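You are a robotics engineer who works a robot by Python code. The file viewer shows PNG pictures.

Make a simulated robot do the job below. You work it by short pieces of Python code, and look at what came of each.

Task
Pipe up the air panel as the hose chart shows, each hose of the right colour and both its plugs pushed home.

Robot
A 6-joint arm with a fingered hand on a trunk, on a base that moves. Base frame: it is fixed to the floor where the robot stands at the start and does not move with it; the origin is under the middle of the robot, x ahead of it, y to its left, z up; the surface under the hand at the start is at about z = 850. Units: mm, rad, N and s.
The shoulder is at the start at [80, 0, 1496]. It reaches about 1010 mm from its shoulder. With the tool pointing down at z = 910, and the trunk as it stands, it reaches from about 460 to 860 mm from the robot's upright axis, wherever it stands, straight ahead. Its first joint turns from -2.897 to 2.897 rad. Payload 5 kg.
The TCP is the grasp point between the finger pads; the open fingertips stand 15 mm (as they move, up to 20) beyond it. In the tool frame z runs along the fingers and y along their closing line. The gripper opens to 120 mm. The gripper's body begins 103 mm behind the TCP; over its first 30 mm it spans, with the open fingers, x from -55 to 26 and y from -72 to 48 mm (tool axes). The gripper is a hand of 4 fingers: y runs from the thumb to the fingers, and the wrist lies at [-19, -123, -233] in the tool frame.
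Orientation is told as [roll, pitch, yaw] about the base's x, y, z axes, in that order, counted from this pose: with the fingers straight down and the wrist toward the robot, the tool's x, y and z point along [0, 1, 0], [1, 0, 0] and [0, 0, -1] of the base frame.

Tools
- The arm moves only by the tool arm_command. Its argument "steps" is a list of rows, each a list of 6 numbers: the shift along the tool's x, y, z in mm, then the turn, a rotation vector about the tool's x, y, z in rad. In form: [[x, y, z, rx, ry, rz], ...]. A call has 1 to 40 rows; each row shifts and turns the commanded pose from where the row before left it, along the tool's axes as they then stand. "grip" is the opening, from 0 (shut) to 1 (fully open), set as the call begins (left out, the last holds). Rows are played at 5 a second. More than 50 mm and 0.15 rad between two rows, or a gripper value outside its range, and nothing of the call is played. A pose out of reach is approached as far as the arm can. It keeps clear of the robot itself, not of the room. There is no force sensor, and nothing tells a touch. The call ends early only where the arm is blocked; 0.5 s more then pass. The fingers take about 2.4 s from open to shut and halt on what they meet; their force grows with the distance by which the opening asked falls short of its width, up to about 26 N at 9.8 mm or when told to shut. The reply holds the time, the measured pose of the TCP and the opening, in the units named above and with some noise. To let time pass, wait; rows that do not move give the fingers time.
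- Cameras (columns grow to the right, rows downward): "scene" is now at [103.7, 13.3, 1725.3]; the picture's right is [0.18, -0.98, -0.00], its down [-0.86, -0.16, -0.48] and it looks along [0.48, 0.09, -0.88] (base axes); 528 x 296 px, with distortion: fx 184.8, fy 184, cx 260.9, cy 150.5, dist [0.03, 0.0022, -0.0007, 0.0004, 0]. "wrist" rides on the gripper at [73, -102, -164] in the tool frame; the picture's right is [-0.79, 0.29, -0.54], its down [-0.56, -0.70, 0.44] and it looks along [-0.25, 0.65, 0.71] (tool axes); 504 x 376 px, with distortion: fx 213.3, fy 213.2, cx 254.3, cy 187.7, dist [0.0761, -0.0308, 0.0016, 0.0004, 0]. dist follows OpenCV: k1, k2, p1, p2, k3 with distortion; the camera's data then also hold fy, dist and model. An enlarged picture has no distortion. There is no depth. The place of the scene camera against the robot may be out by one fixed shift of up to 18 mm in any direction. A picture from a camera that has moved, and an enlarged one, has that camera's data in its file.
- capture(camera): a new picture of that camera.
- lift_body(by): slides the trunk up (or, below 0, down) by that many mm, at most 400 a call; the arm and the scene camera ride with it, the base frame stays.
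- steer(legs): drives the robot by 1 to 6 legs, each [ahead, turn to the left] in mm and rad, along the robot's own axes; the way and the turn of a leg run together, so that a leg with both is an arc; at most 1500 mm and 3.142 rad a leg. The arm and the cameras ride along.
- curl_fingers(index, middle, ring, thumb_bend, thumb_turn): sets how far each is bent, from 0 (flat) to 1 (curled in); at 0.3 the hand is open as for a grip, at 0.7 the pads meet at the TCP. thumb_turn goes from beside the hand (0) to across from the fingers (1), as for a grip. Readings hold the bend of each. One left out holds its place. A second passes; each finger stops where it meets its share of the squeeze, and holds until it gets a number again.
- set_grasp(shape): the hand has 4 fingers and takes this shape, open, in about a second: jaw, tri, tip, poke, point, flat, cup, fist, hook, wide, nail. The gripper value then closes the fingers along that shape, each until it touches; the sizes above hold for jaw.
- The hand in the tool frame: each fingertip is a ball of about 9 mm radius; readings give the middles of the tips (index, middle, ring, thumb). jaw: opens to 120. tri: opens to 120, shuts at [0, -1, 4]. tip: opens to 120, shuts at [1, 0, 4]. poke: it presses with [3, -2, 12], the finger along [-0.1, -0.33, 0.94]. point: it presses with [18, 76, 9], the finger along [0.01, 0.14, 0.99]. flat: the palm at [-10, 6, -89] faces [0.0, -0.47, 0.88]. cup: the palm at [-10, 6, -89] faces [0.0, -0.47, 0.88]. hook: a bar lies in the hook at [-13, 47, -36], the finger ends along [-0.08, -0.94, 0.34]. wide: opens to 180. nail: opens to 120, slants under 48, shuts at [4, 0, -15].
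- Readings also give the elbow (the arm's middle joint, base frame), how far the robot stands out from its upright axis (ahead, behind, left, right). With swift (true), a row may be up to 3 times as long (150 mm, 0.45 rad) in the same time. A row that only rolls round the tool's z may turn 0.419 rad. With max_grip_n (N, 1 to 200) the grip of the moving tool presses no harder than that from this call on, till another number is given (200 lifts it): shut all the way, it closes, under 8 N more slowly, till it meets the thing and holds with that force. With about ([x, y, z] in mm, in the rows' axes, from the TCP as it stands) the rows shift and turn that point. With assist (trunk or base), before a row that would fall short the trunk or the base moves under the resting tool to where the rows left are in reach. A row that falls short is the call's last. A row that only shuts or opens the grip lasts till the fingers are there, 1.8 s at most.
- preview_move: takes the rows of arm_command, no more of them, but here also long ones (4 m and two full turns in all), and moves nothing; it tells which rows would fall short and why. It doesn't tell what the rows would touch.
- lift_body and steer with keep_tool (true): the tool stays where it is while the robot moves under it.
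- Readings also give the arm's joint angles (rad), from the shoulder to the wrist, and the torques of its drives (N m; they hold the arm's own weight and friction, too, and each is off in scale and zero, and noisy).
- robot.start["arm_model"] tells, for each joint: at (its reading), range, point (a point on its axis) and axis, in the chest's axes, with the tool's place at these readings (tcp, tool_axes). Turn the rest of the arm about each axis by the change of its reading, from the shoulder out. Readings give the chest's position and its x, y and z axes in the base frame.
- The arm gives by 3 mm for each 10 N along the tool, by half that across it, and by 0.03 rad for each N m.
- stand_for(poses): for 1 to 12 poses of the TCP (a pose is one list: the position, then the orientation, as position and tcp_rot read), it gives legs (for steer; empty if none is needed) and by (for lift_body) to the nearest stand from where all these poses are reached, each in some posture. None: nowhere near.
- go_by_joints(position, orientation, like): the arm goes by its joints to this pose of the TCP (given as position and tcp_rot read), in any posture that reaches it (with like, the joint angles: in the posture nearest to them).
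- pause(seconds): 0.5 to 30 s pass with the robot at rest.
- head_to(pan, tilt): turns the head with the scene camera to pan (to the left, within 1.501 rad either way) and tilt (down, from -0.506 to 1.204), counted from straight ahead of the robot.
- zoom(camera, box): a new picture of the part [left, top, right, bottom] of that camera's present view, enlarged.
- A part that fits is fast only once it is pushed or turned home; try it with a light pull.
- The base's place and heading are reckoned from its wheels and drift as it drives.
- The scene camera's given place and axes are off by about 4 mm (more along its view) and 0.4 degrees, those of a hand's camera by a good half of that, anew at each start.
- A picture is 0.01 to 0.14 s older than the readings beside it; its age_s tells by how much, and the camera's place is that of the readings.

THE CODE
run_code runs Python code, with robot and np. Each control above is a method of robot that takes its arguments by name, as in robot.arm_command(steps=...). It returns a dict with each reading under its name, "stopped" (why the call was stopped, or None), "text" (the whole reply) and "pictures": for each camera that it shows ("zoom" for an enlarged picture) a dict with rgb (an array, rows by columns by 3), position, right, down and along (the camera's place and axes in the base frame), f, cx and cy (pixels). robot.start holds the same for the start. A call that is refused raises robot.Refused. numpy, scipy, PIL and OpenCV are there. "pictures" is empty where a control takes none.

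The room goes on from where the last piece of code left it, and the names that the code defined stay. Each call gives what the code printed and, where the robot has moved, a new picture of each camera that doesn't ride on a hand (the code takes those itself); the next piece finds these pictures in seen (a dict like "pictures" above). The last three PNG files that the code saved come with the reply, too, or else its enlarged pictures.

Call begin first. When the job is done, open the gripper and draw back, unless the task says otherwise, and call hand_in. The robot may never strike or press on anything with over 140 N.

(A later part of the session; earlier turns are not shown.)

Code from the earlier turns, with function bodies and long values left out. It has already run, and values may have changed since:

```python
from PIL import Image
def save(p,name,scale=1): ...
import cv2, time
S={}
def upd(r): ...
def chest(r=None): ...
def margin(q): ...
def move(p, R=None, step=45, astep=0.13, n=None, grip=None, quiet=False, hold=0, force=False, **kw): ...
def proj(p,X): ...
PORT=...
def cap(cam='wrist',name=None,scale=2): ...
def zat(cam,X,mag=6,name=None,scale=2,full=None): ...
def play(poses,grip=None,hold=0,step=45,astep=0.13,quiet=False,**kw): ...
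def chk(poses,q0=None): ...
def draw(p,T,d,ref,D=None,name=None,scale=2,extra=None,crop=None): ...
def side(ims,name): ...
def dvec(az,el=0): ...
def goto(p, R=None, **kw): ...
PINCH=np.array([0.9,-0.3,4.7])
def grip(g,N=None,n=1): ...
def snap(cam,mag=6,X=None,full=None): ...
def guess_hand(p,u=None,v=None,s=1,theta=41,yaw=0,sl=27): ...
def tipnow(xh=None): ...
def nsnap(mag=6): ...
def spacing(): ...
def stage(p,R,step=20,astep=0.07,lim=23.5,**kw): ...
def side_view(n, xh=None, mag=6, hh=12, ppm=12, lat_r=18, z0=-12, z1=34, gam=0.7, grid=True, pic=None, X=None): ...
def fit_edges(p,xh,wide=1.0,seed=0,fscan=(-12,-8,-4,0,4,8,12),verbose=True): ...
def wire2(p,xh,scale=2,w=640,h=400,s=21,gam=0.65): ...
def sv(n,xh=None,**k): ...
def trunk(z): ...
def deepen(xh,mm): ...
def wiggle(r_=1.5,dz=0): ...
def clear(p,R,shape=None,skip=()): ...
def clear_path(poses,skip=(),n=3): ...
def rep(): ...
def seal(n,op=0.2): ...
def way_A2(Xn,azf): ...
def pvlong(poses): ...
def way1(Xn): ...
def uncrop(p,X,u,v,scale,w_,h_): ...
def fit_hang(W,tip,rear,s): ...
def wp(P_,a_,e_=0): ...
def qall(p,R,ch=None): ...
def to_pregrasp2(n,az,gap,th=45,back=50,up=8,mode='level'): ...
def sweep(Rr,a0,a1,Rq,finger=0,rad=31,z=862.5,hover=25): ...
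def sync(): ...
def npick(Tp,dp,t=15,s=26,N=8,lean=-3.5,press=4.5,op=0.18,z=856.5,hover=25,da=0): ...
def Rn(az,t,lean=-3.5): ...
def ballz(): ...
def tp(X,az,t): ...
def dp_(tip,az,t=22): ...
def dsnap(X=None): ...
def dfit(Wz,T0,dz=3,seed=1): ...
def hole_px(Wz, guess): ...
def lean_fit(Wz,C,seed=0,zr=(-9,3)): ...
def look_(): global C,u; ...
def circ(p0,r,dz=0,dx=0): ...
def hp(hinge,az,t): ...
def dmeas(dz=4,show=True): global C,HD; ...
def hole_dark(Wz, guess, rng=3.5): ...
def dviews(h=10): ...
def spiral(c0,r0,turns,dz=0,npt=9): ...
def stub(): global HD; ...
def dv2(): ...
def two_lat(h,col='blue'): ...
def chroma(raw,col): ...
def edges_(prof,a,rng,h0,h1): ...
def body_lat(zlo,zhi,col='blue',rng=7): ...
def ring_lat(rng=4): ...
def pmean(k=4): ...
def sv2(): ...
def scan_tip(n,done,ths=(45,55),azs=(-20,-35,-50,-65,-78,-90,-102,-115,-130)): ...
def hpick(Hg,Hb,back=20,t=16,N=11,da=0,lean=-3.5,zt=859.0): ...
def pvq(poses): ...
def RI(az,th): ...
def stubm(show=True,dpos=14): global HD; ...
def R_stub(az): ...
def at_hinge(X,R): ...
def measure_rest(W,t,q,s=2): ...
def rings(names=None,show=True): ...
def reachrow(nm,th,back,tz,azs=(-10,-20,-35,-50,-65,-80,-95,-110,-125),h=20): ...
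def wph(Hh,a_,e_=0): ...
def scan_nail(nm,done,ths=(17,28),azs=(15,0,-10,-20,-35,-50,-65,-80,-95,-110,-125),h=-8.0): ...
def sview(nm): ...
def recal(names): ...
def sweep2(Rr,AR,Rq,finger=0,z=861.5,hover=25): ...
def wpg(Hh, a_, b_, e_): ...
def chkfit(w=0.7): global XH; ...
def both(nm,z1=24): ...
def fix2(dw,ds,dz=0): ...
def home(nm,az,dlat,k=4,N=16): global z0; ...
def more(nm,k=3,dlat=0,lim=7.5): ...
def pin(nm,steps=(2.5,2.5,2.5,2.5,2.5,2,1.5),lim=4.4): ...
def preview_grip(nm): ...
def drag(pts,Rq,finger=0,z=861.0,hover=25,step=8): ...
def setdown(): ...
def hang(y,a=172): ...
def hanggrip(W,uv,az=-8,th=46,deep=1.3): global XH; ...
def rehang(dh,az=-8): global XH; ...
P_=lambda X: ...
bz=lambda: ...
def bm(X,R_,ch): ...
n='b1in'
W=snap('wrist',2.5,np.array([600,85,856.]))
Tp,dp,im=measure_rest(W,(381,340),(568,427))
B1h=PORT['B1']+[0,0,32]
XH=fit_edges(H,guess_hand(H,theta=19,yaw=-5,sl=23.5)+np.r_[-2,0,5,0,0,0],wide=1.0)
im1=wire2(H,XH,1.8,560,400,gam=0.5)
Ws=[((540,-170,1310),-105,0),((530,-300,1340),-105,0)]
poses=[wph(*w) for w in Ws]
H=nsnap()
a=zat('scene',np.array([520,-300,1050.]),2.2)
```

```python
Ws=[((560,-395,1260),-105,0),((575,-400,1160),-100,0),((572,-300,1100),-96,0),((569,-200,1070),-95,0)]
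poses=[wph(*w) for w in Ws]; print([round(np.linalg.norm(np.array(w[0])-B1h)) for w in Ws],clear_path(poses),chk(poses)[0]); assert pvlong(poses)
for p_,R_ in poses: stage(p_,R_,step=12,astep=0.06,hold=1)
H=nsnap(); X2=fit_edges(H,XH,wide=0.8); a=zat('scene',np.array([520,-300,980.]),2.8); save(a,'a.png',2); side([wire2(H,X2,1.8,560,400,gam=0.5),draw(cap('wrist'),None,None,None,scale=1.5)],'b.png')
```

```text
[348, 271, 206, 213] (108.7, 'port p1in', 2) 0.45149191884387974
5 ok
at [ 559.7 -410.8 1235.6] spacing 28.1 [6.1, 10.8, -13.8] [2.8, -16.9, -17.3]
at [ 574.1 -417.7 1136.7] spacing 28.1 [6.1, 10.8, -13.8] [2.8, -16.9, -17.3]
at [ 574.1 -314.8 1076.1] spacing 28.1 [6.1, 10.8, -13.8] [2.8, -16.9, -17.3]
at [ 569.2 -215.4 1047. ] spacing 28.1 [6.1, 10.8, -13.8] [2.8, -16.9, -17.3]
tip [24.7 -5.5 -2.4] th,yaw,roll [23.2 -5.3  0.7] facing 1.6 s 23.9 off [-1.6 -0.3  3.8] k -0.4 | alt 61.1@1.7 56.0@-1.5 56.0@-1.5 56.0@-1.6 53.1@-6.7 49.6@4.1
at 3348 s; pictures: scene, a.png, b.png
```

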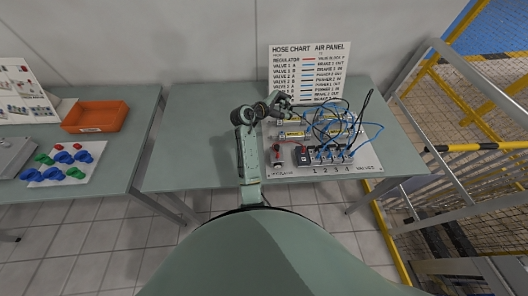

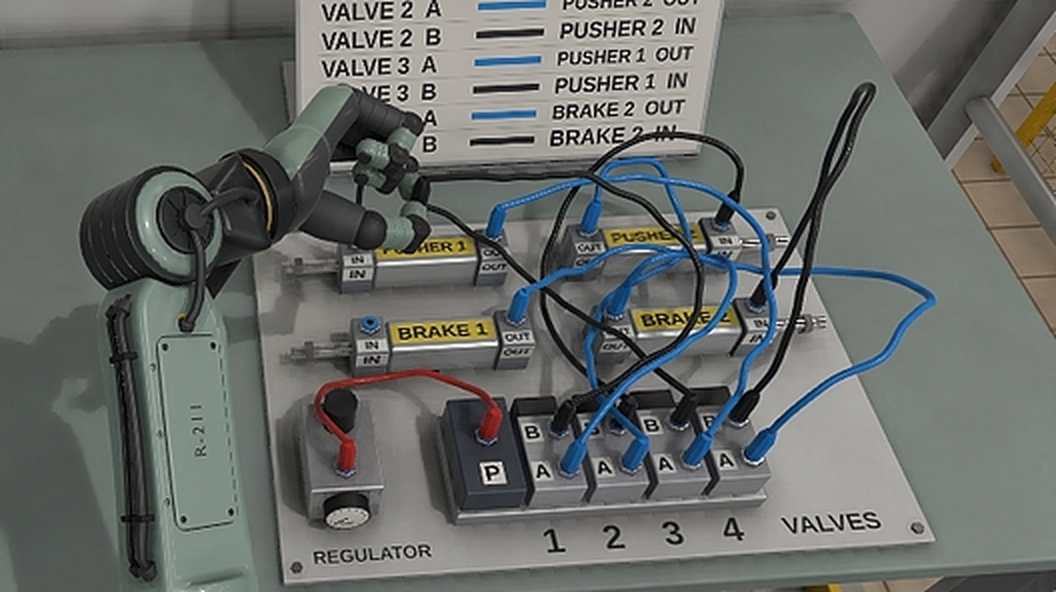

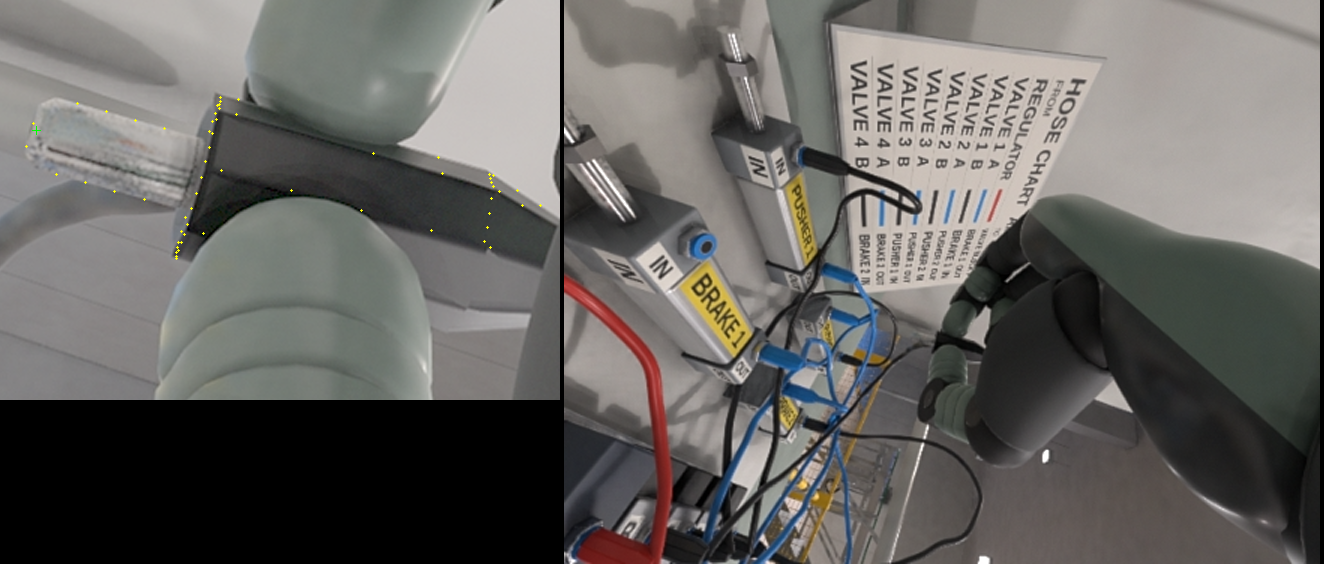

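```python
XH=deepen(X2,0.8); AZ=-100
print(clear(*wp(PORT[n]+[0,0,-9],AZ,0),skip=(n,))); assert pvlong([wp(PORT[n]+[0,0,60],AZ,0),wp(PORT[n]+[0,0,-9],AZ,0)])
stage(*wp(PORT[n]+[0,0,70],AZ,0),step=10,astep=0.04)
p_,R_=wp(PORT[n]+[0,0,32],AZ,0); stage(p_+(S['pc']-S['p'])*0.5,R_,step=8,astep=0.04,hold=1)
p_,R_=wp(PORT[n]+[0,0,11],AZ,0); stage(p_+(S['pc']-S['p'])*0.7,R_,step=6,astep=0.04,hold=2)
H=nsnap(); X2=fit_edges(H,XH,wide=0.6)
ims=both(n,z1=36); print('tip rel',tipnow()[0]-PORT[n],tipnow()[1],S['lats']); side(ims+[wire2(H,X2,1.8,560,400,gam=0.5)],'a.png')
```

```text
[(10.4, 'b1', 4), (22.6, 'b1rod', 3), (23.7, 'p1', 2)]
2 ok
at [ 568.3 -194.4 1001.1] spacing 28.1 [6.1, 10.8, -13.8] [2.8, -16.9, -17.3]
at [ 565.5 -191.1  962.1] spacing 28.1 [6.1, 10.8, -13.8] [2.8, -16.9, -17.3]
at [ 567.5 -191.3  938.7] spacing 28.1 [6.1, 10.8, -13.8] [2.8, -16.9, -17.3]
tip [23.7 -4.9 -1.5] th,yaw,roll [21.8 -3.6  5.5] facing 1.9 s 23.2 off [-2.2 -0.4  5.4] k 0.2 | alt 50.5@1.9 50.4@2.0 50.3@2.0 49.4@7.1 47.6@0.2 46.1@9.6
tip rel [-0.768  1.314  9.518] [-0.001  0.001 -1.   ] [[-0.938 -0.348]
 [-0.304 -0.953]]
at 3353 s; pictures: scene, a.png
```

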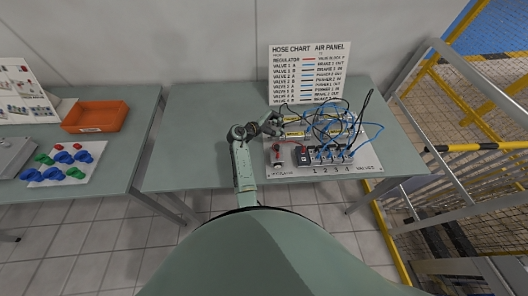

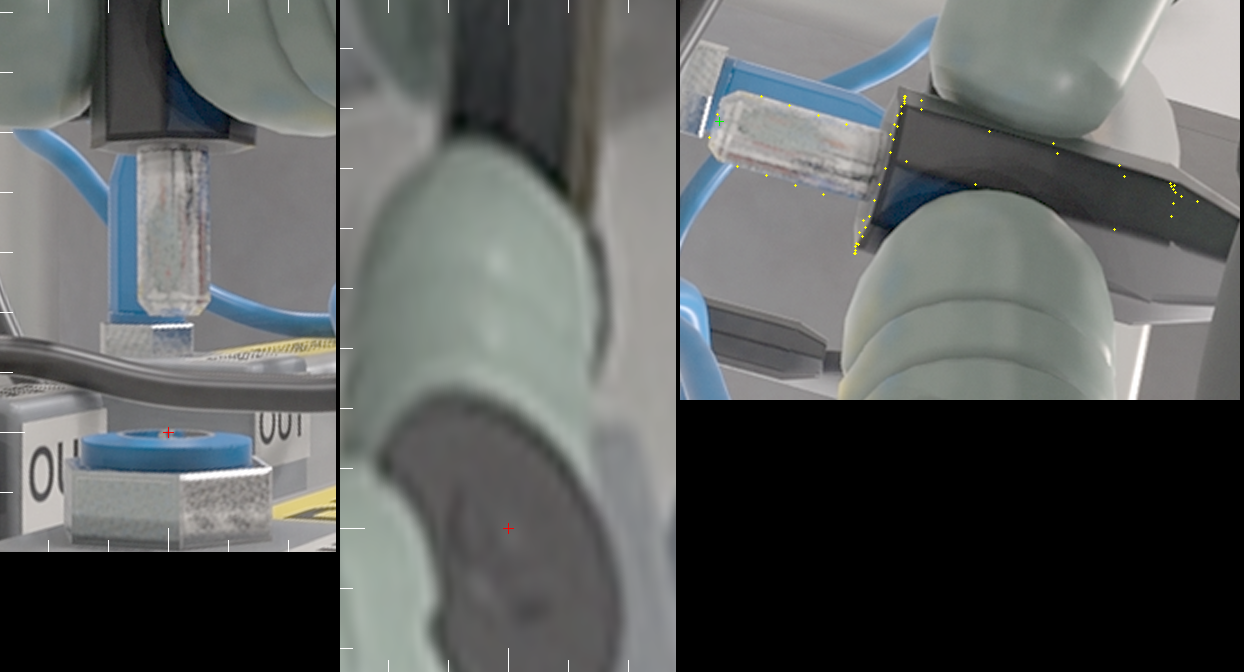

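```python
fix2(0.5,0.7,6.0); ims=both(n,z1=30); print('tip rel',pmean(3)+S['R']@XH[:3]-PORT[n]); side(ims,'a.png')
```

```text
off [-0.296 -0.64 ]
tip rel [-0.302 -0.286  4.884]
at 3355 s; pictures: scene, a.png
```

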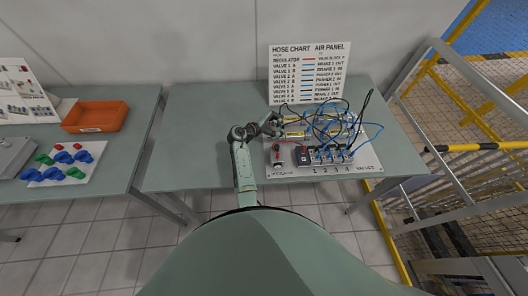

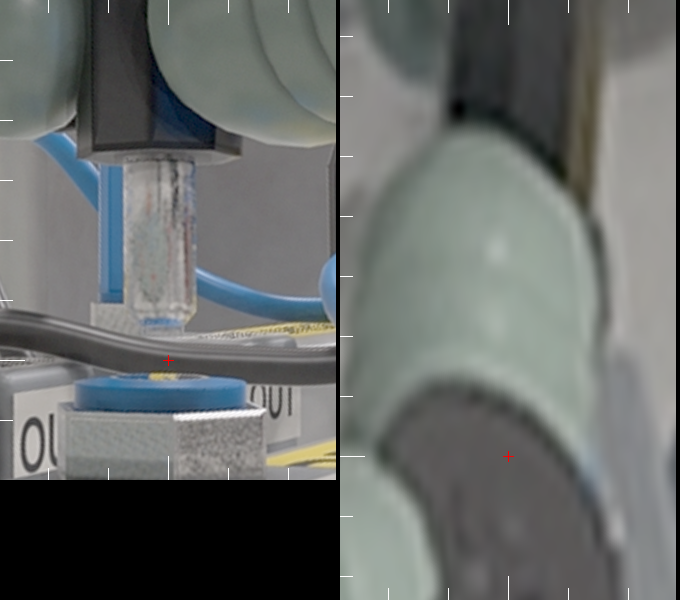

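```python
fix2(0,0.6,0); pin(n,steps=(2.5,2.5,2.5,2.5,2,1.5),lim=3.8)
```

```text
off [ 0.26  -0.713]
l0 1.2113855477615516
p [ 568.6 -192.5  931.3] lag [-1.522 -0.831  0.911] [6.1, 10.8, -13.8] [2.8, -16.9, -17.3] tq 18.17 9.9 
p [ 569.3 -191.5  928.3] lag [-0.822  0.169  0.411] [6.1, 10.8, -13.8] [2.8, -16.9, -17.3] tq 18.21 10.34 
p [ 569.8 -193.4  926.6] lag [-0.322 -1.731  1.211] [5.8, 10.1, -13.5] [2.6, -16.3, -16.6] tq 17.66 10.11 
p [ 568.4 -191.5  924.7] lag [-1.722  0.169  1.811] [4.3, 9.5, -13.2] [2.6, -16.3, -16.6] tq 16.85 8.84 
p [ 568.5 -192.2  922.8] lag [-1.622 -0.531  1.911] [4.3, 9.5, -13.2] [1.4, -15.4, -17.5] tq 17.25 8.08 
p [ 568.5 -192.2  922.6] lag [-1.622 -0.531  3.211] [4.3, 9.5, -13.2] [1.4, -15.4, -17.5] tq 17.32 8.53 
25.434425489874936
at 3361 s; pictures: scene, a.png
```

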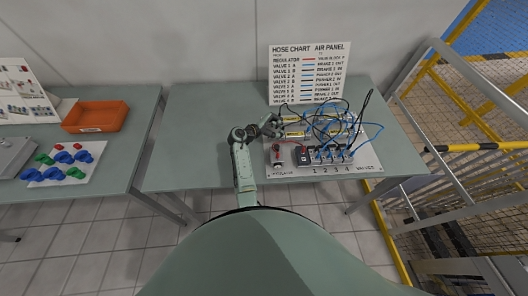

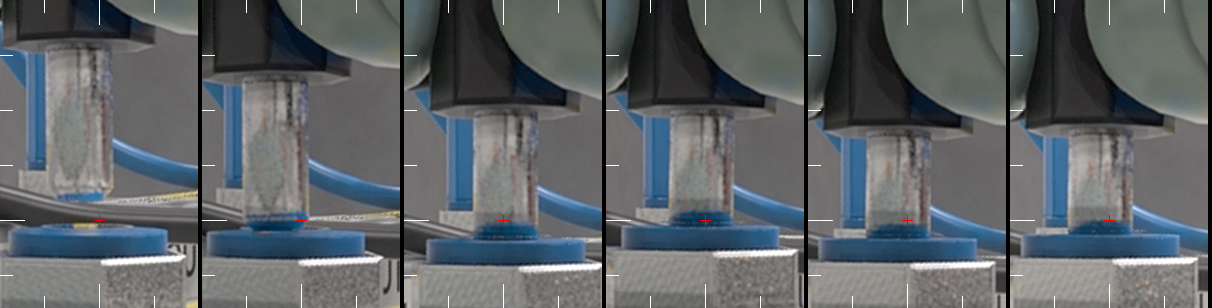

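```python
move(S['pc']-S['sv']['fw']*1.2,quiet=True); ims=[]
for i in range(4):
    wiggle(1.0,1.2); ims.append(sv(n,None,lat_r=11)); print(spacing(),clear(S['p'],S['R'],skip=(n,))[0])
    if spacing()<23.5 or S['p'][2]-S['pc'][2]>4.6: break
side(ims,'a.png')
```

```text
p [ 568.4 -191.3  919.9] lag [-1.31  -0.758  1.711] [4.3, 9.5, -13.2] [3.4, -16.4, -16.9] tq 17.76 9.24 
26.178426232300517 (10.1, 'b1', 4)
p [ 566.6 -191.   918.3] lag [-3.11  -0.458  1.311] [4.3, 9.5, -13.2] [3.0, -15.2, -16.4] tq 16.16 7.86 
24.940328786926607 (9.7, 'b1', 4)
p [ 567.  -190.6  917.9] lag [-2.71  -0.058  2.111] [4.3, 9.5, -13.2] [3.0, -15.2, -16.4] tq 17.46 7.58 
24.940328786926607 (9.1, 'b1', 4)
p [ 566.  -191.7  918.5] lag [-3.71  -1.158  3.911] [4.3, 9.5, -13.2] [3.0, -15.2, -16.4] tq 16.64 8.21 
24.940328786926607 (10.2, 'b1', 4)
at 3370 s; pictures: scene, a.png
```

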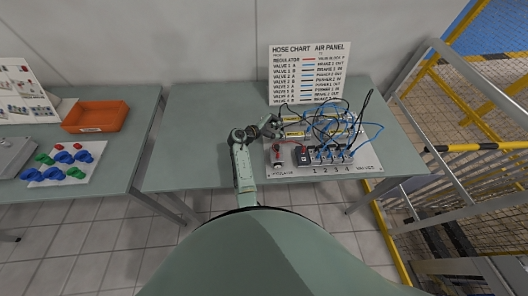

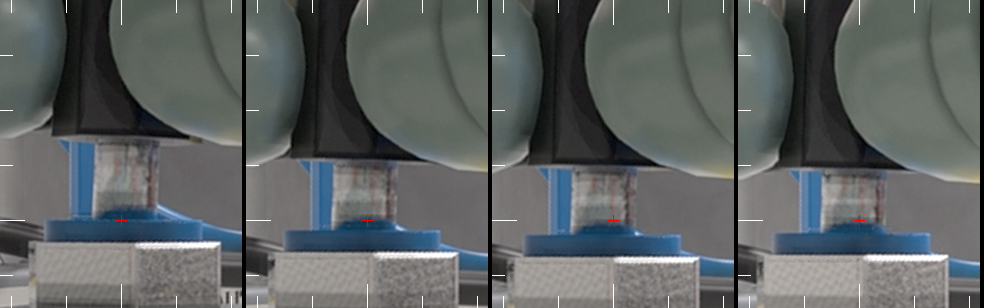

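```python
move(S['pc']+[-1.8,0,2.4],hold=1,quiet=True); grip(0.17,10,1); a0=sv(n,None,z1=42,lat_r=20,ppm=8)
AZ=-95; to_pregrasp2(n,np.radians(AZ),5.8); side([a0]+preview_grip(n),'a.png'); print(S['r']['fingertips'],pmean(3)+S['R']@PINCH-PORT[n])
```

```text
grip 0.17 w 21.7 [3.9, 19.8, -14.6] [2.6, -20.7, -17.1]
(11.7, 'b1', 4) [(22.2, 'b1', 0), (18.7, 'b1', 0), (13.0, 'b1', 0)]
5 ok
grip 0.2 w 24.4 [1.8, 20.5, 5.1] [0.6, -22.5, 3.6]
servo left [-1.365 -0.345 -0.855] [ 0.002  0.002 -0.   ] its 1
[[1.8, 20.5, 5.1], [-10.8, -3.3, -56.8], [-33.2, -8.1, -65.2], [0.6, -22.5, 3.6]] [ 1.34   0.338 22.725]
at 3384 s; pictures: scene, a.png
```

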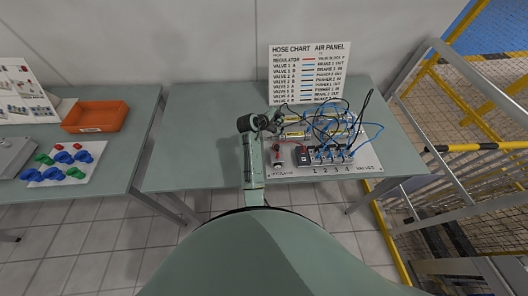

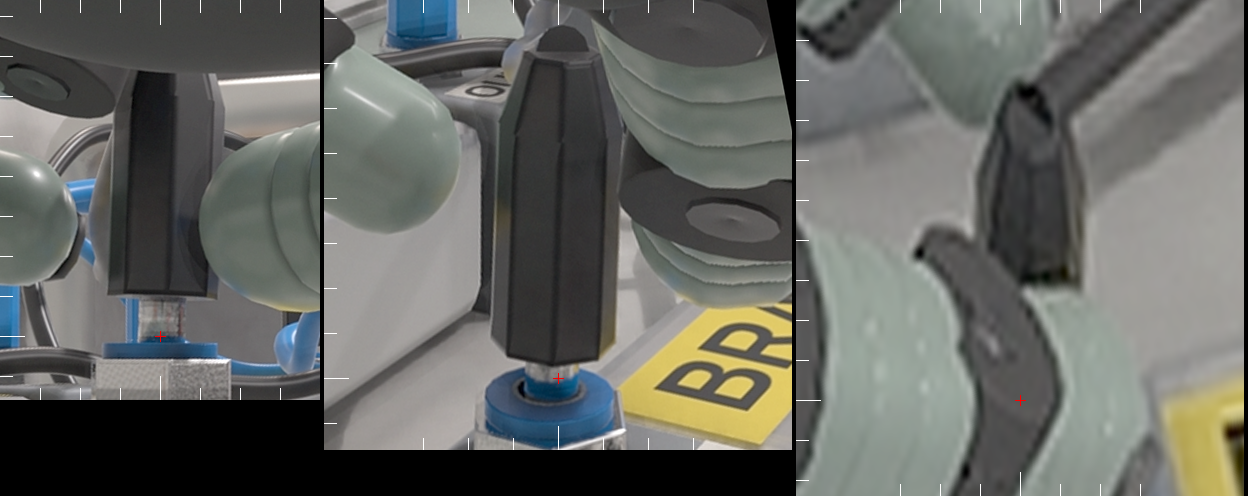

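```python
move(S['pc']+dvec(np.radians(AZ))*0.7+[0,0,-0.7],quiet=True); home(n,AZ,2.2)
```

```text
grip 0 w 7.7 [2.7, 13.4, 5.0] [-0.3, -12.4, 3.3]
spacing 26.0
p [ 566.2 -181.2  931.4] lag [-1.803 -1.674  2.493] [2.7, 13.4, 5.0] [-0.3, -12.4, 3.3] tq 15.36 8.05 
p [ 567.3 -179.6  931.3] lag [-0.703 -0.074  5.393] [2.7, 13.4, 5.0] [-1.0, -13.1, 3.6] tq 12.39 5.94 
p [ 565.9 -180.   930.7] lag [-0.848 -0.811  6.293] [2.7, 13.4, 5.0] [0.4, -13.0, 2.8] tq 11.6 6.11 
p [ 565.7 -180.8  929. ] lag [-1.048 -1.611  6.093] [2.7, 13.4, 5.0] [-0.9, -11.8, 3.1] tq 9.65 4.2 
p [ 566.1 -180.1  926.8] lag [-0.648 -0.911  5.393] [2.7, 13.4, 5.0] [-0.9, -11.8, 3.1] tq 10.89 4.76 
p [ 565.7 -181.6  925.7] lag [-1.048 -2.411  5.793] [2.7, 13.4, 5.0] [0.4, -12.9, 2.3] tq 11.74 5.03 
travel 6.7 26.538085839035187
at 3398 s; pictures: scene, a.png
```

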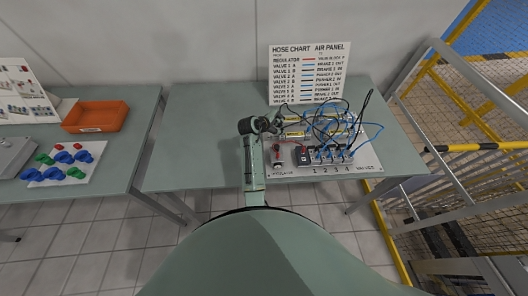

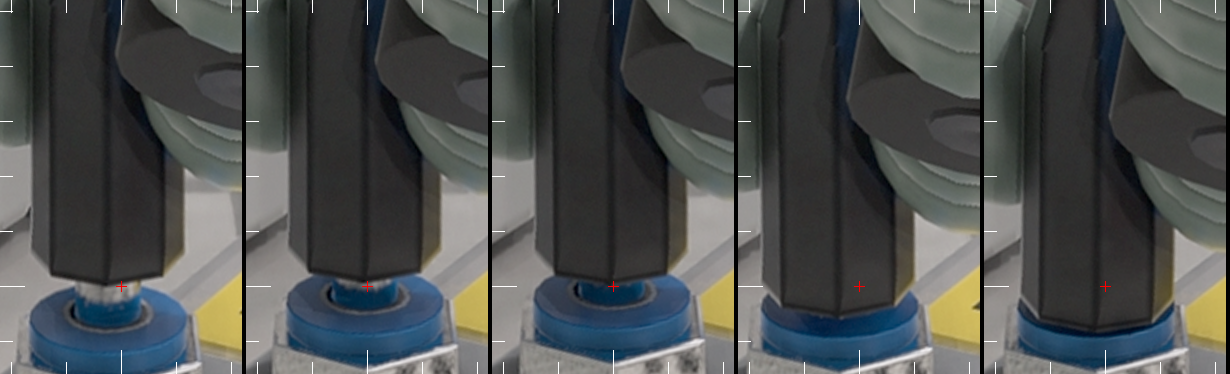

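```python
move(S['pc']+[-0.6,-1.0,0],quiet=True); more(n,2); im0=np.array(Image.open('a.png'))
ims=seal(n,op=0.17); side([im0]+ims,'a.png')
```

```text
p [ 566.7 -180.2  924.2] lag [ 0.552 -0.011  5.793] [2.7, 13.4, 5.0] [0.9, -12.6, 2.8] tq 11.3 4.29 
p [ 566.7 -180.1  923.7] lag [0.552 0.089 6.793] [2.7, 13.4, 5.0] [0.3, -12.9, 3.6] tq 10.4 3.79 
travel 8.7 26.446360808247324
p [ 566.8 -182.1  927.6] lag [ 0.652 -1.911  1.9  ] [2.8, 12.8, 5.2] [2.5, -13.0, 2.4] tq 15.62 9.75 
p [ 564.8 -181.7  927.4] lag [-1.348 -1.511 -0.8  ] [2.8, 12.8, 5.2] [2.8, -13.1, 3.2] tq 17.94 10.94 
p [ 564.9 -181.5  927. ] lag [-1.248 -1.311  0.3  ] [2.0, 12.1, 5.0] [2.2, -13.3, 3.3] tq 18.34 10.66 
p [ 565.4 -181.1  925.3] lag [-0.748 -0.911  5.6  ] [2.0, 12.1, 5.0] [0.7, -13.7, 2.3] tq 12.17 5.8 
p [ 566.8 -182.   926.7] lag [ 0.652 -1.811  1.9  ] [2.0, 12.1, 5.0] [2.1, -12.9, 2.7] tq 16.33 9.52 
grip 0.17 w 20.1 [1.3, 20.3, 5.4] [1.4, -20.0, 4.2]
at 3409 s; pictures: scene, a.png
```

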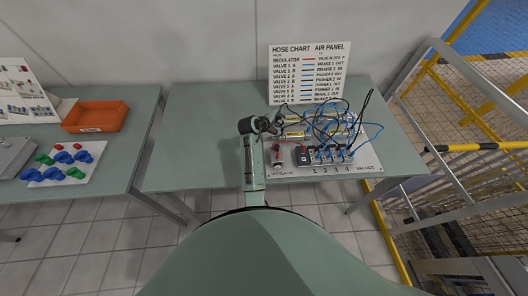

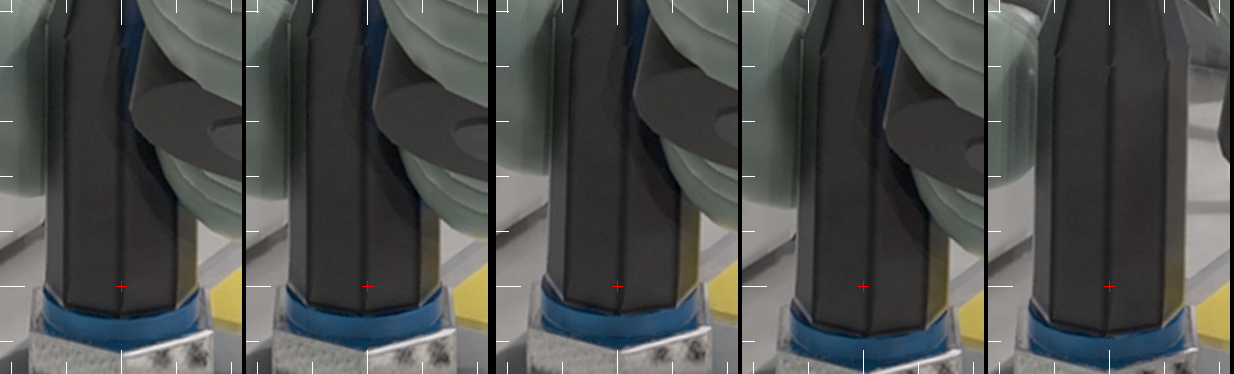

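```python
z=S['Rc'][:,2]; move(S['pc']-z*22,step=6,quiet=True); move(S['pc']-z*25,step=12,quiet=True); move(S['pc']-z*15+[0,50,20],step=15,quiet=True)
CAM=np.array([73,-102,-164.])
def campose(C,az,th): R_=RI(az,th); return np.array(C,float)-R_@CAM,R_
def seats(names,ppm=11,gam=0.55):
    full=cap('wrist'); ims=[]
    for nm in names:
        uv=proj(full,PORT[nm])[0]
        if not (15<uv[0]<489 and 15<uv[1]<361): print(nm,'out of view'); continue
        pic=snap('wrist',6,PORT[nm]+[0,0,2],full=full); im=side_view(nm,None,z1=16,z0=-11,ppm=ppm,lat_r=12,pic=pic,gam=gam,grid=False)
        cv2.putText(im,'%s el%.0f d%.0f'%(nm,S['sv']['el'],np.linalg.norm(PORT[nm]-full['position'])),(4,16),cv2.FONT_HERSHEY_SIMPLEX,0.5,(255,255,0),1); ims.append(im)
    return ims
def sheet(ims,name,k=5):
    ims=ims+[np.zeros_like(ims[0])]*(-len(ims)%k if len(ims)>k else 0)
    Image.fromarray(np.vstack([np.hstack([np.pad(i,((0,4),(0,4),(0,0))) for i in ims[j:j+k]]) for j in range(0,len(ims),k)])).save(name)
p_,R_=campose((610,55,913),-112,18); print(p_,clear_path([(p_,R_)]),chk([(p_,R_)])[0]); assert pvlong([(p_,R_)])
move(p_,R_,step=14,astep=0.07,hold=3)
sheet(seats(['b1in','b1out','b2out','b2in','p1in','p1out','p2out','p2in','reg','P']),'a.png'); save(cap('wrist'),'b.png',2)
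```

```text
[ 637.694 -148.741  931.748] (18.9, 'port p1in', 0) 0.5549322598740576
2 ok
at [ 635.4 -148.2  932.1] err [-2.294  0.541  0.352] [-0.002  0.001  0.006] w 19.7 margin 0.52
reg out of view
P out of view
at 3415 s; pictures: scene, a.png, b.png
```

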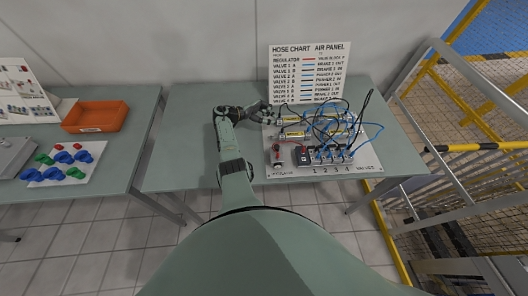

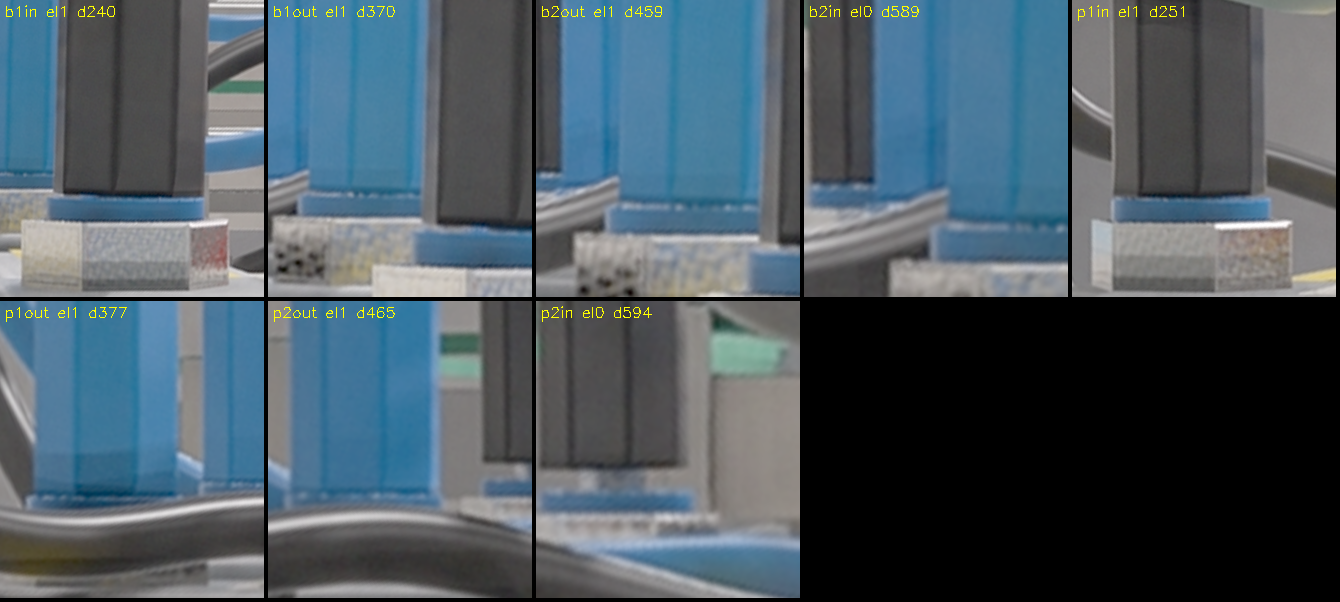

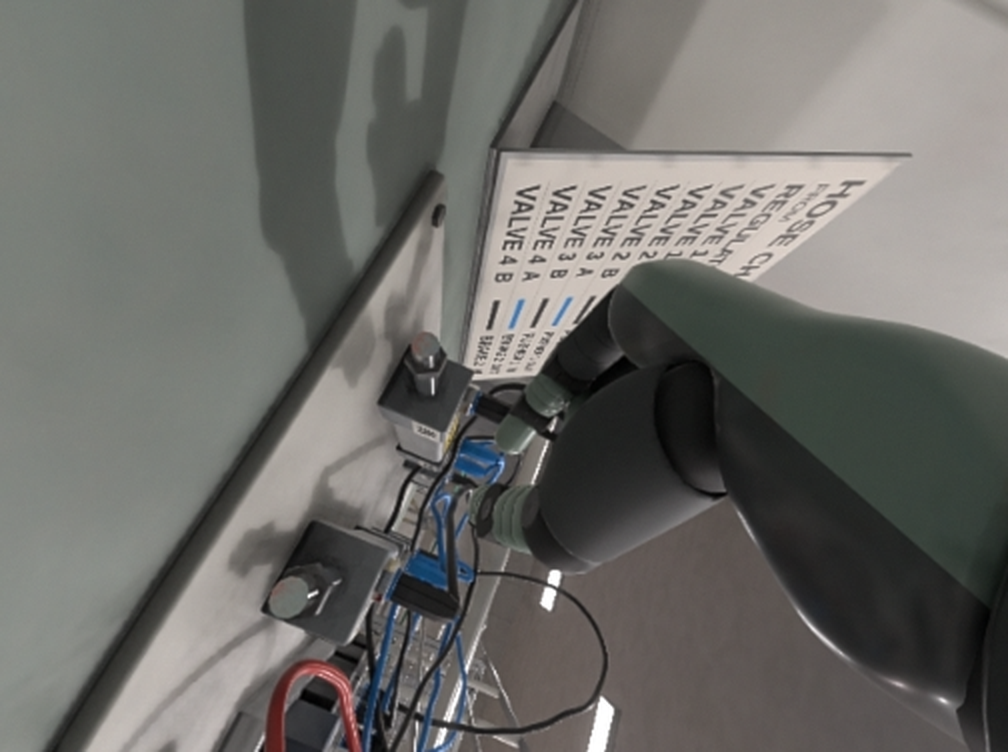

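```python
poses=[(S['pc']+[0,60,15],S['Rc']),campose((530,110,916),-112,18)]; print(clear_path(poses),chk(poses)[0]); assert pvlong(poses)
play(poses,step=14,astep=0.07,hold=3,quiet=True)
sheet(seats(['b1in','b1out','b2out','b2in','p1in','p1out','p2out','p2in','reg','P']),'a.png')
```

```text
(29.7, 'port p1in', 0) 0.4297583774280245
2 ok
reg out of view
at 3418 s; pictures: scene, a.png
```

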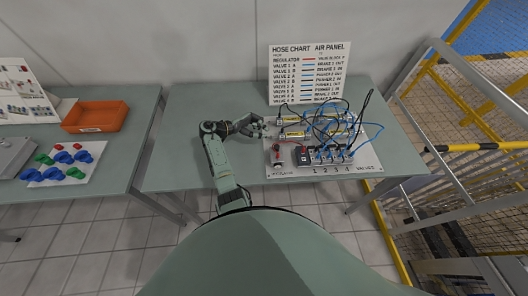

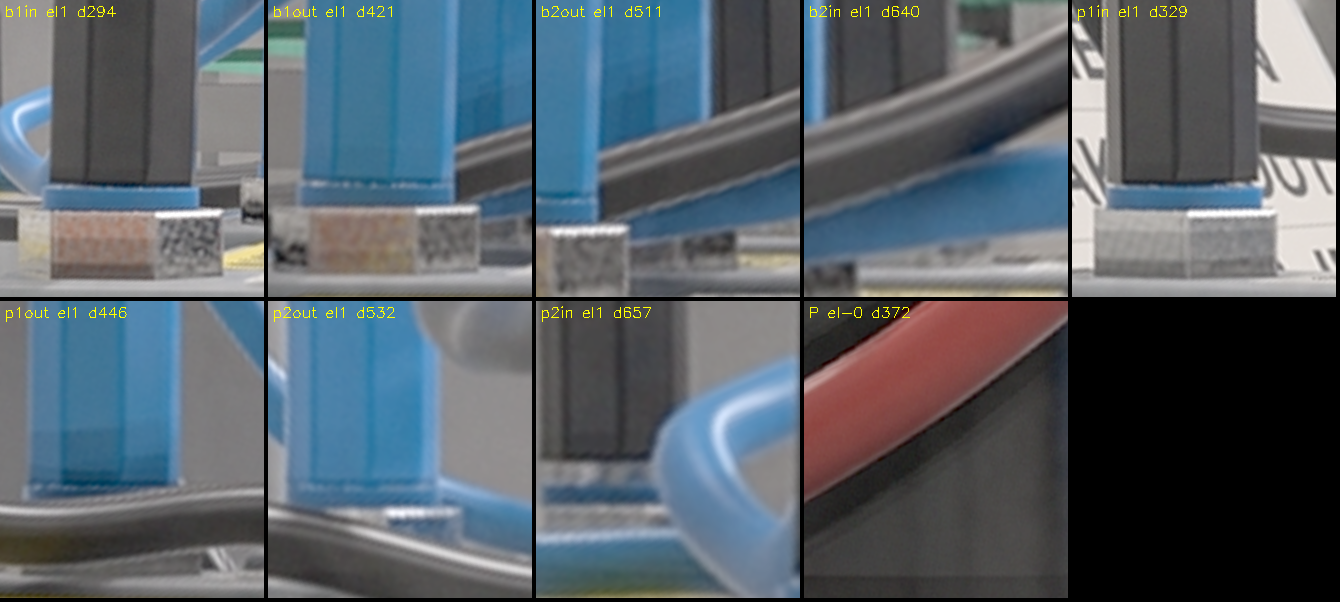

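```python
poses=[(S['pc']+[-40,60,80],S['Rc']),(np.array([440,20,1050.]),RI(-60,35))]; print(clear_path(poses),chk(poses)[0]); assert pvlong(poses)
play(poses,step=25,astep=0.1,hold=1,quiet=True)
cp,cR=chest()
for bx in (-240,-330,-400):
  for z_ in (1250,1350):
    ch=(np.array([bx,0,z_]),cR); f=lambda pr:(lambda q:'%.2f'%max(margin(k) for k in q) if q else '--')(qall(*pr,ch))
    print(bx,z_,[(C,a_,f(campose(C+(919,),a_,18))) for C,a_ in (((200,-60),-70),((150,-200),-45),((140,-380),-25),((150,-480),0))])
for C,a_ in (((200,-60),-70),((150,-200),-45),((140,-380),-25),((150,-480),0)): p_,R_=campose(C+(919,),a_,18); print(p_,clear(p_,R_)[0])
```

```text
(44.1, 'b1rod', 0) 0.13170648549640074
4 ok
-240 1250 [((200, -60), -70, '0.32'), ((150, -200), -45, '0.32'), ((140, -380), -25, '0.59'), ((150, -480), 0, '0.18')]
-240 1350 [((200, -60), -70, '0.53'), ((150, -200), -45, '0.53'), ((140, -380), -25, '0.45'), ((150, -480), 0, '0.17')]
-330 1250 [((200, -60), -70, '0.58'), ((150, -200), -45, '0.54'), ((140, -380), -25, '0.70'), ((150, -480), 0, '0.32')]
-330 1350 [((200, -60), -70, '0.77'), ((150, -200), -45, '0.73'), ((140, -380), -25, '0.44'), ((150, -480), 0, '0.09')]
-400 1250 [((200, -60), -70, '0.81'), ((150, -200), -45, '0.74'), ((140, -380), -25, '0.67'), ((150, -480), 0, '0.26')]
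-400 1350 [((200, -60), -70, '1.00'), ((150, -200), -45, '0.93'), ((140, -380), -25, '0.40'), ((150, -480), 0, '-0.06')]
[ 356.91  -192.879  937.748] (18.4, 'port reg', 2)
[ 348.366 -254.116  937.748] (22.3, 'valves', 0)
[ 344.912 -363.007  937.748] (22.0, 'valves', 0)
[ 328.532 -378.     937.748] (37.3, 'valves', 3)
at 3421 s; pictures: scene
```

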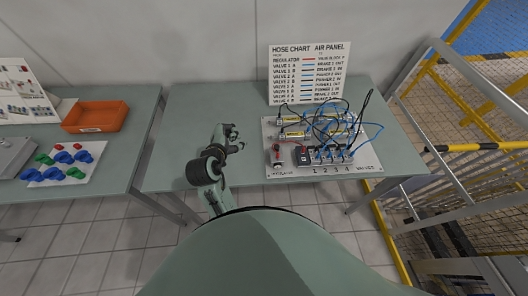

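```python
r=upd(robot.steer(legs=[[-140,0]],keep_tool=True)); print(r['stopped']); sync(); S['Rc']=S['R'].copy(); trunk(1330); sync(); S['Rc']=S['R'].copy()
p_,R_=campose((140,-190,919),-42,10); poses=[(np.array([340,-130,1030.]),RI(-50,22)),(p_,R_)]; print(p_,clear_path(poses),chk(poses)[0]); assert pvlong(poses)
play(poses,step=22,astep=0.08,hold=3)
sheet(seats(['reg','P','A1','A2','A3','A4','B1','B2','B3','B4']),'a.png')
```

```text
None
trunk [-241.6, -1.3, 1333.1] tool off [ 0.3 -0.1  0.5] None
[ 337.696 -230.752  962.413] (50.1, 'valves', 0) 0.1428394596574618
4 ok
at [ 336.  -231.3  962.7] err [-1.696 -0.548  0.287] [0.    0.003 0.003] w 19.7 q [0.625, -0.159, 0.0, 2.131, 0.824, -0.752, -2.217]
A4 out of view
at 3430 s; pictures: scene, a.png
```

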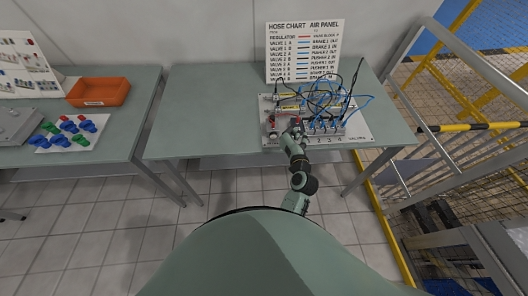

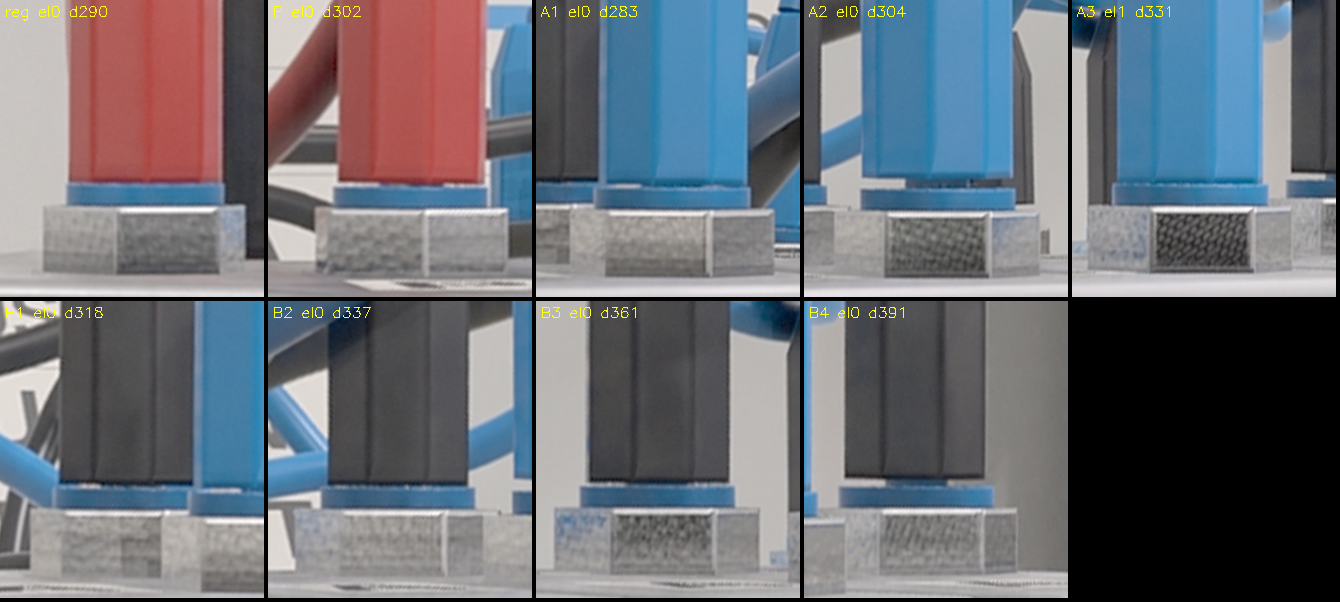

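```python
p_,R_=campose((130,-420,919),-28,10); print(p_,clear_path([(p_,R_)]),chk([(p_,R_)])[0]); assert pvlong([(p_,R_)])
move(p_,R_,step=22,astep=0.08,hold=3)
sheet(seats(['A2','A3','A4','B2','B3','B4','b2in','p2in','b2out','p2out']),'a.png')
```

```text
[ 331.682 -411.714  962.413] (35.0, 'port A3', 0) 0.3534319856948889
2 ok
at [ 329.2 -412.1  960.2] err [-2.482 -0.386 -2.213] [-0.003  0.002  0.001] w 19.7 margin 0.35
at 3432 s; pictures: scene, a.png
```

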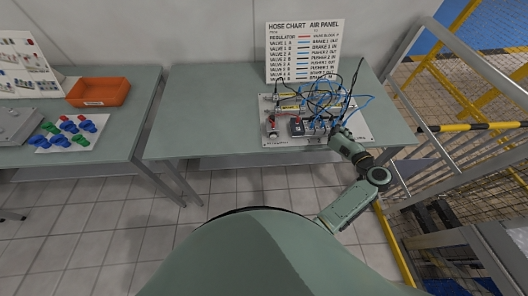

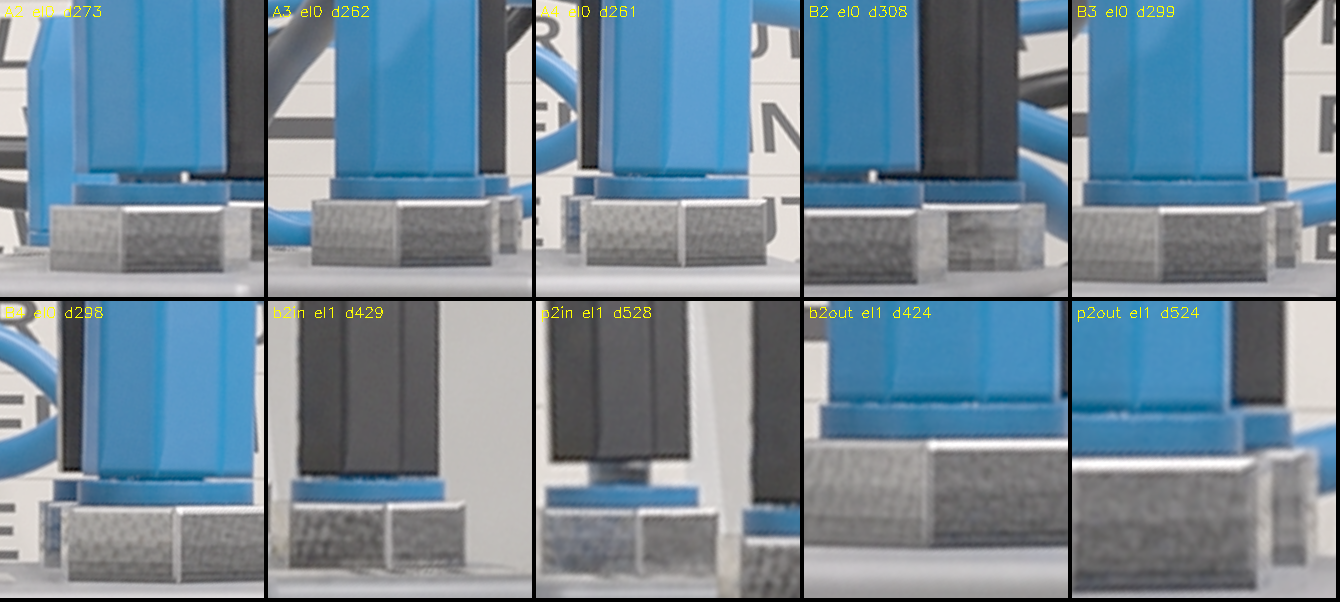

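```python
for nm in ('A2','B4'): scan_tip(nm,[],ths=(45,55),azs=(50,35,20,10,0,-10,-18,-26,-35,-50))
scan_tip('p2in',[],ths=(45,55,65),azs=(60,45,30,15,0,-15,-30,-45,-60,-75,-90))
move(S['pc']+[-25,0,60],RI(-20,35),step=15,astep=0.08,hold=1)
g=rings(['A2'],show=False)
a=zat('scene',np.array([520,-450,960.]),3.6); save(a,'a.png',2); save(cap('wrist'),'b.png',2)
```

```text
A2 [] 45 50:5 A3 | 35:-0 A3 | 20:-0 A3 | 10:3 A3 | 0:7 A1 | -10:2 A1 | -18:-1 A1 | -26:-3 A1 | -35:-5 A1 | -50:-4 A1
A2 [] 55 50:8 A3 | 35:3 A3 | 20:1 A3 | 10:3 A3 | 0:6 A1 | -10:1 A1 | -18:-2 A1 | -26:-2 A1 | -35:0 A1 | -50:2 A1
B4 [] 45 50:-9 A4 | 35:0 A4 | 20:7 A3 | 10:-2 A3 | 0:-5 A3 | -10:-5 A3 | -18:-1 B3 | -26:-2 B3 | -35:-5 B3 | -50:-10 A4
B4 [] 55 50:-7 A4 | 35:2 A4 | 20:7 A3 | 10:1 A3 | 0:0 A3 | -10:1 B3 | -18:-1 B3 | -26:-2 B3 | -35:0 B3 | -50:-6 A4
p2in [] 45 60:10 p2 | 45:10 p2 | 30:10 p2 | 15:10 p2 | 0:10 p2 | -15:10 p2 | -30:10 p2 | -45:10 p2 | -60:10 p2 | -75:10 p2 | -90:10 p2
p2in [] 55 60:10 p2 | 45:10 p2 | 30:10 p2 | 15:10 p2 | 0:10 p2 | -15:10 p2 | -30:10 p2 | -45:10 p2 | -60:10 p2 | -75:10 p2 | -90:11 p2
p2in [] 65 60:11 p2 | 45:11 p2 | 30:11 p2 | 15:11 p2 | 0:11 p2 | -15:11 p2 | -30:11 p2 | -45:11 p2 | -60:11 p2 | -75:11 p2 | -90:11 p2
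at [ 305.  -414.5 1023. ] err [-1.682 -2.786  0.587] [-0.005 -0.    -0.002] w 19.7 margin 0.24
{'A2': [7.9, 0.0]}
at 3434 s; pictures: scene, a.png, b.png
```

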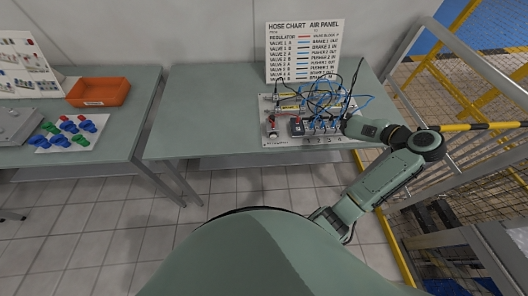

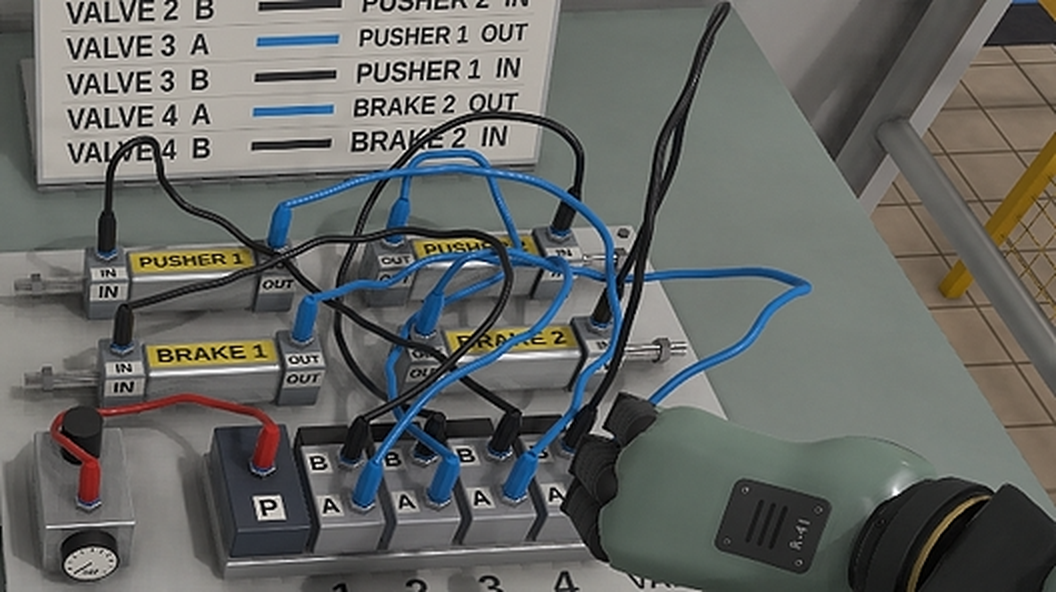

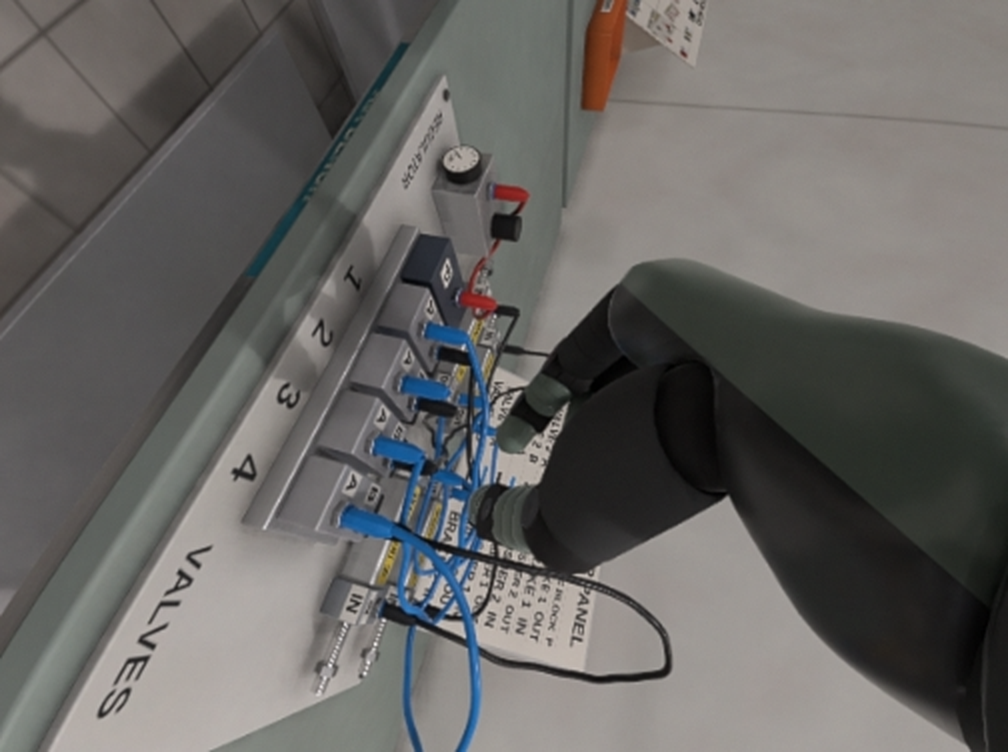

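```python
def pregrasp3(nm,az,th,gap,op=0.17,via=(),back=45,up=22,hz=17):
    h=dvec(np.radians(az)); Rg=RI(az,th); Pg=PORT[nm]+[0,0,gap+hz]-Rg@PINCH
    poses=list(via)+[(Pg-h*back+[0,0,up+25],Rg),(Pg-h*26+[0,0,up*0.3],Rg)]
    c=clear_path(poses+[(Pg,Rg),(Pg-[0,0,4],Rg)],skip=(nm,)); print(c,chk(poses+[(Pg,Rg)])[0])
    if c[0]<1.5 or not pvlong(poses+[(Pg,Rg),(Pg-[0,0,14],Rg)]): raise RuntimeError('room')
    grip(op,16,0); play(poses[:-1],step=18,astep=0.08,quiet=True); goto(*poses[-1],step=8,hold=2,quiet=True); a=sv(nm,None,z1=42,lat_r=26,ppm=9)
    return Pg,Rg,a
n='A2'; AZ=1; trunk(1410); sync(); S['Rc']=S['R'].copy()
Pg,Rg,a=pregrasp3(n,AZ,45,0.9); side([a,draw(cap('wrist'),None,None,None,scale=1.5)],'a.png')
```

```text
trunk [-240.6, -1.1, 1405.4] tool off [-2.582 -3.886 -0.013] None
(7.2, 'port A1', 1) 0.10326886078052877
5 ok
grip 0.17 w 19.7 [1.8, 18.9, 5.1] [-0.3, -20.4, 3.9]
at 3439 s; pictures: scene, a.png
```

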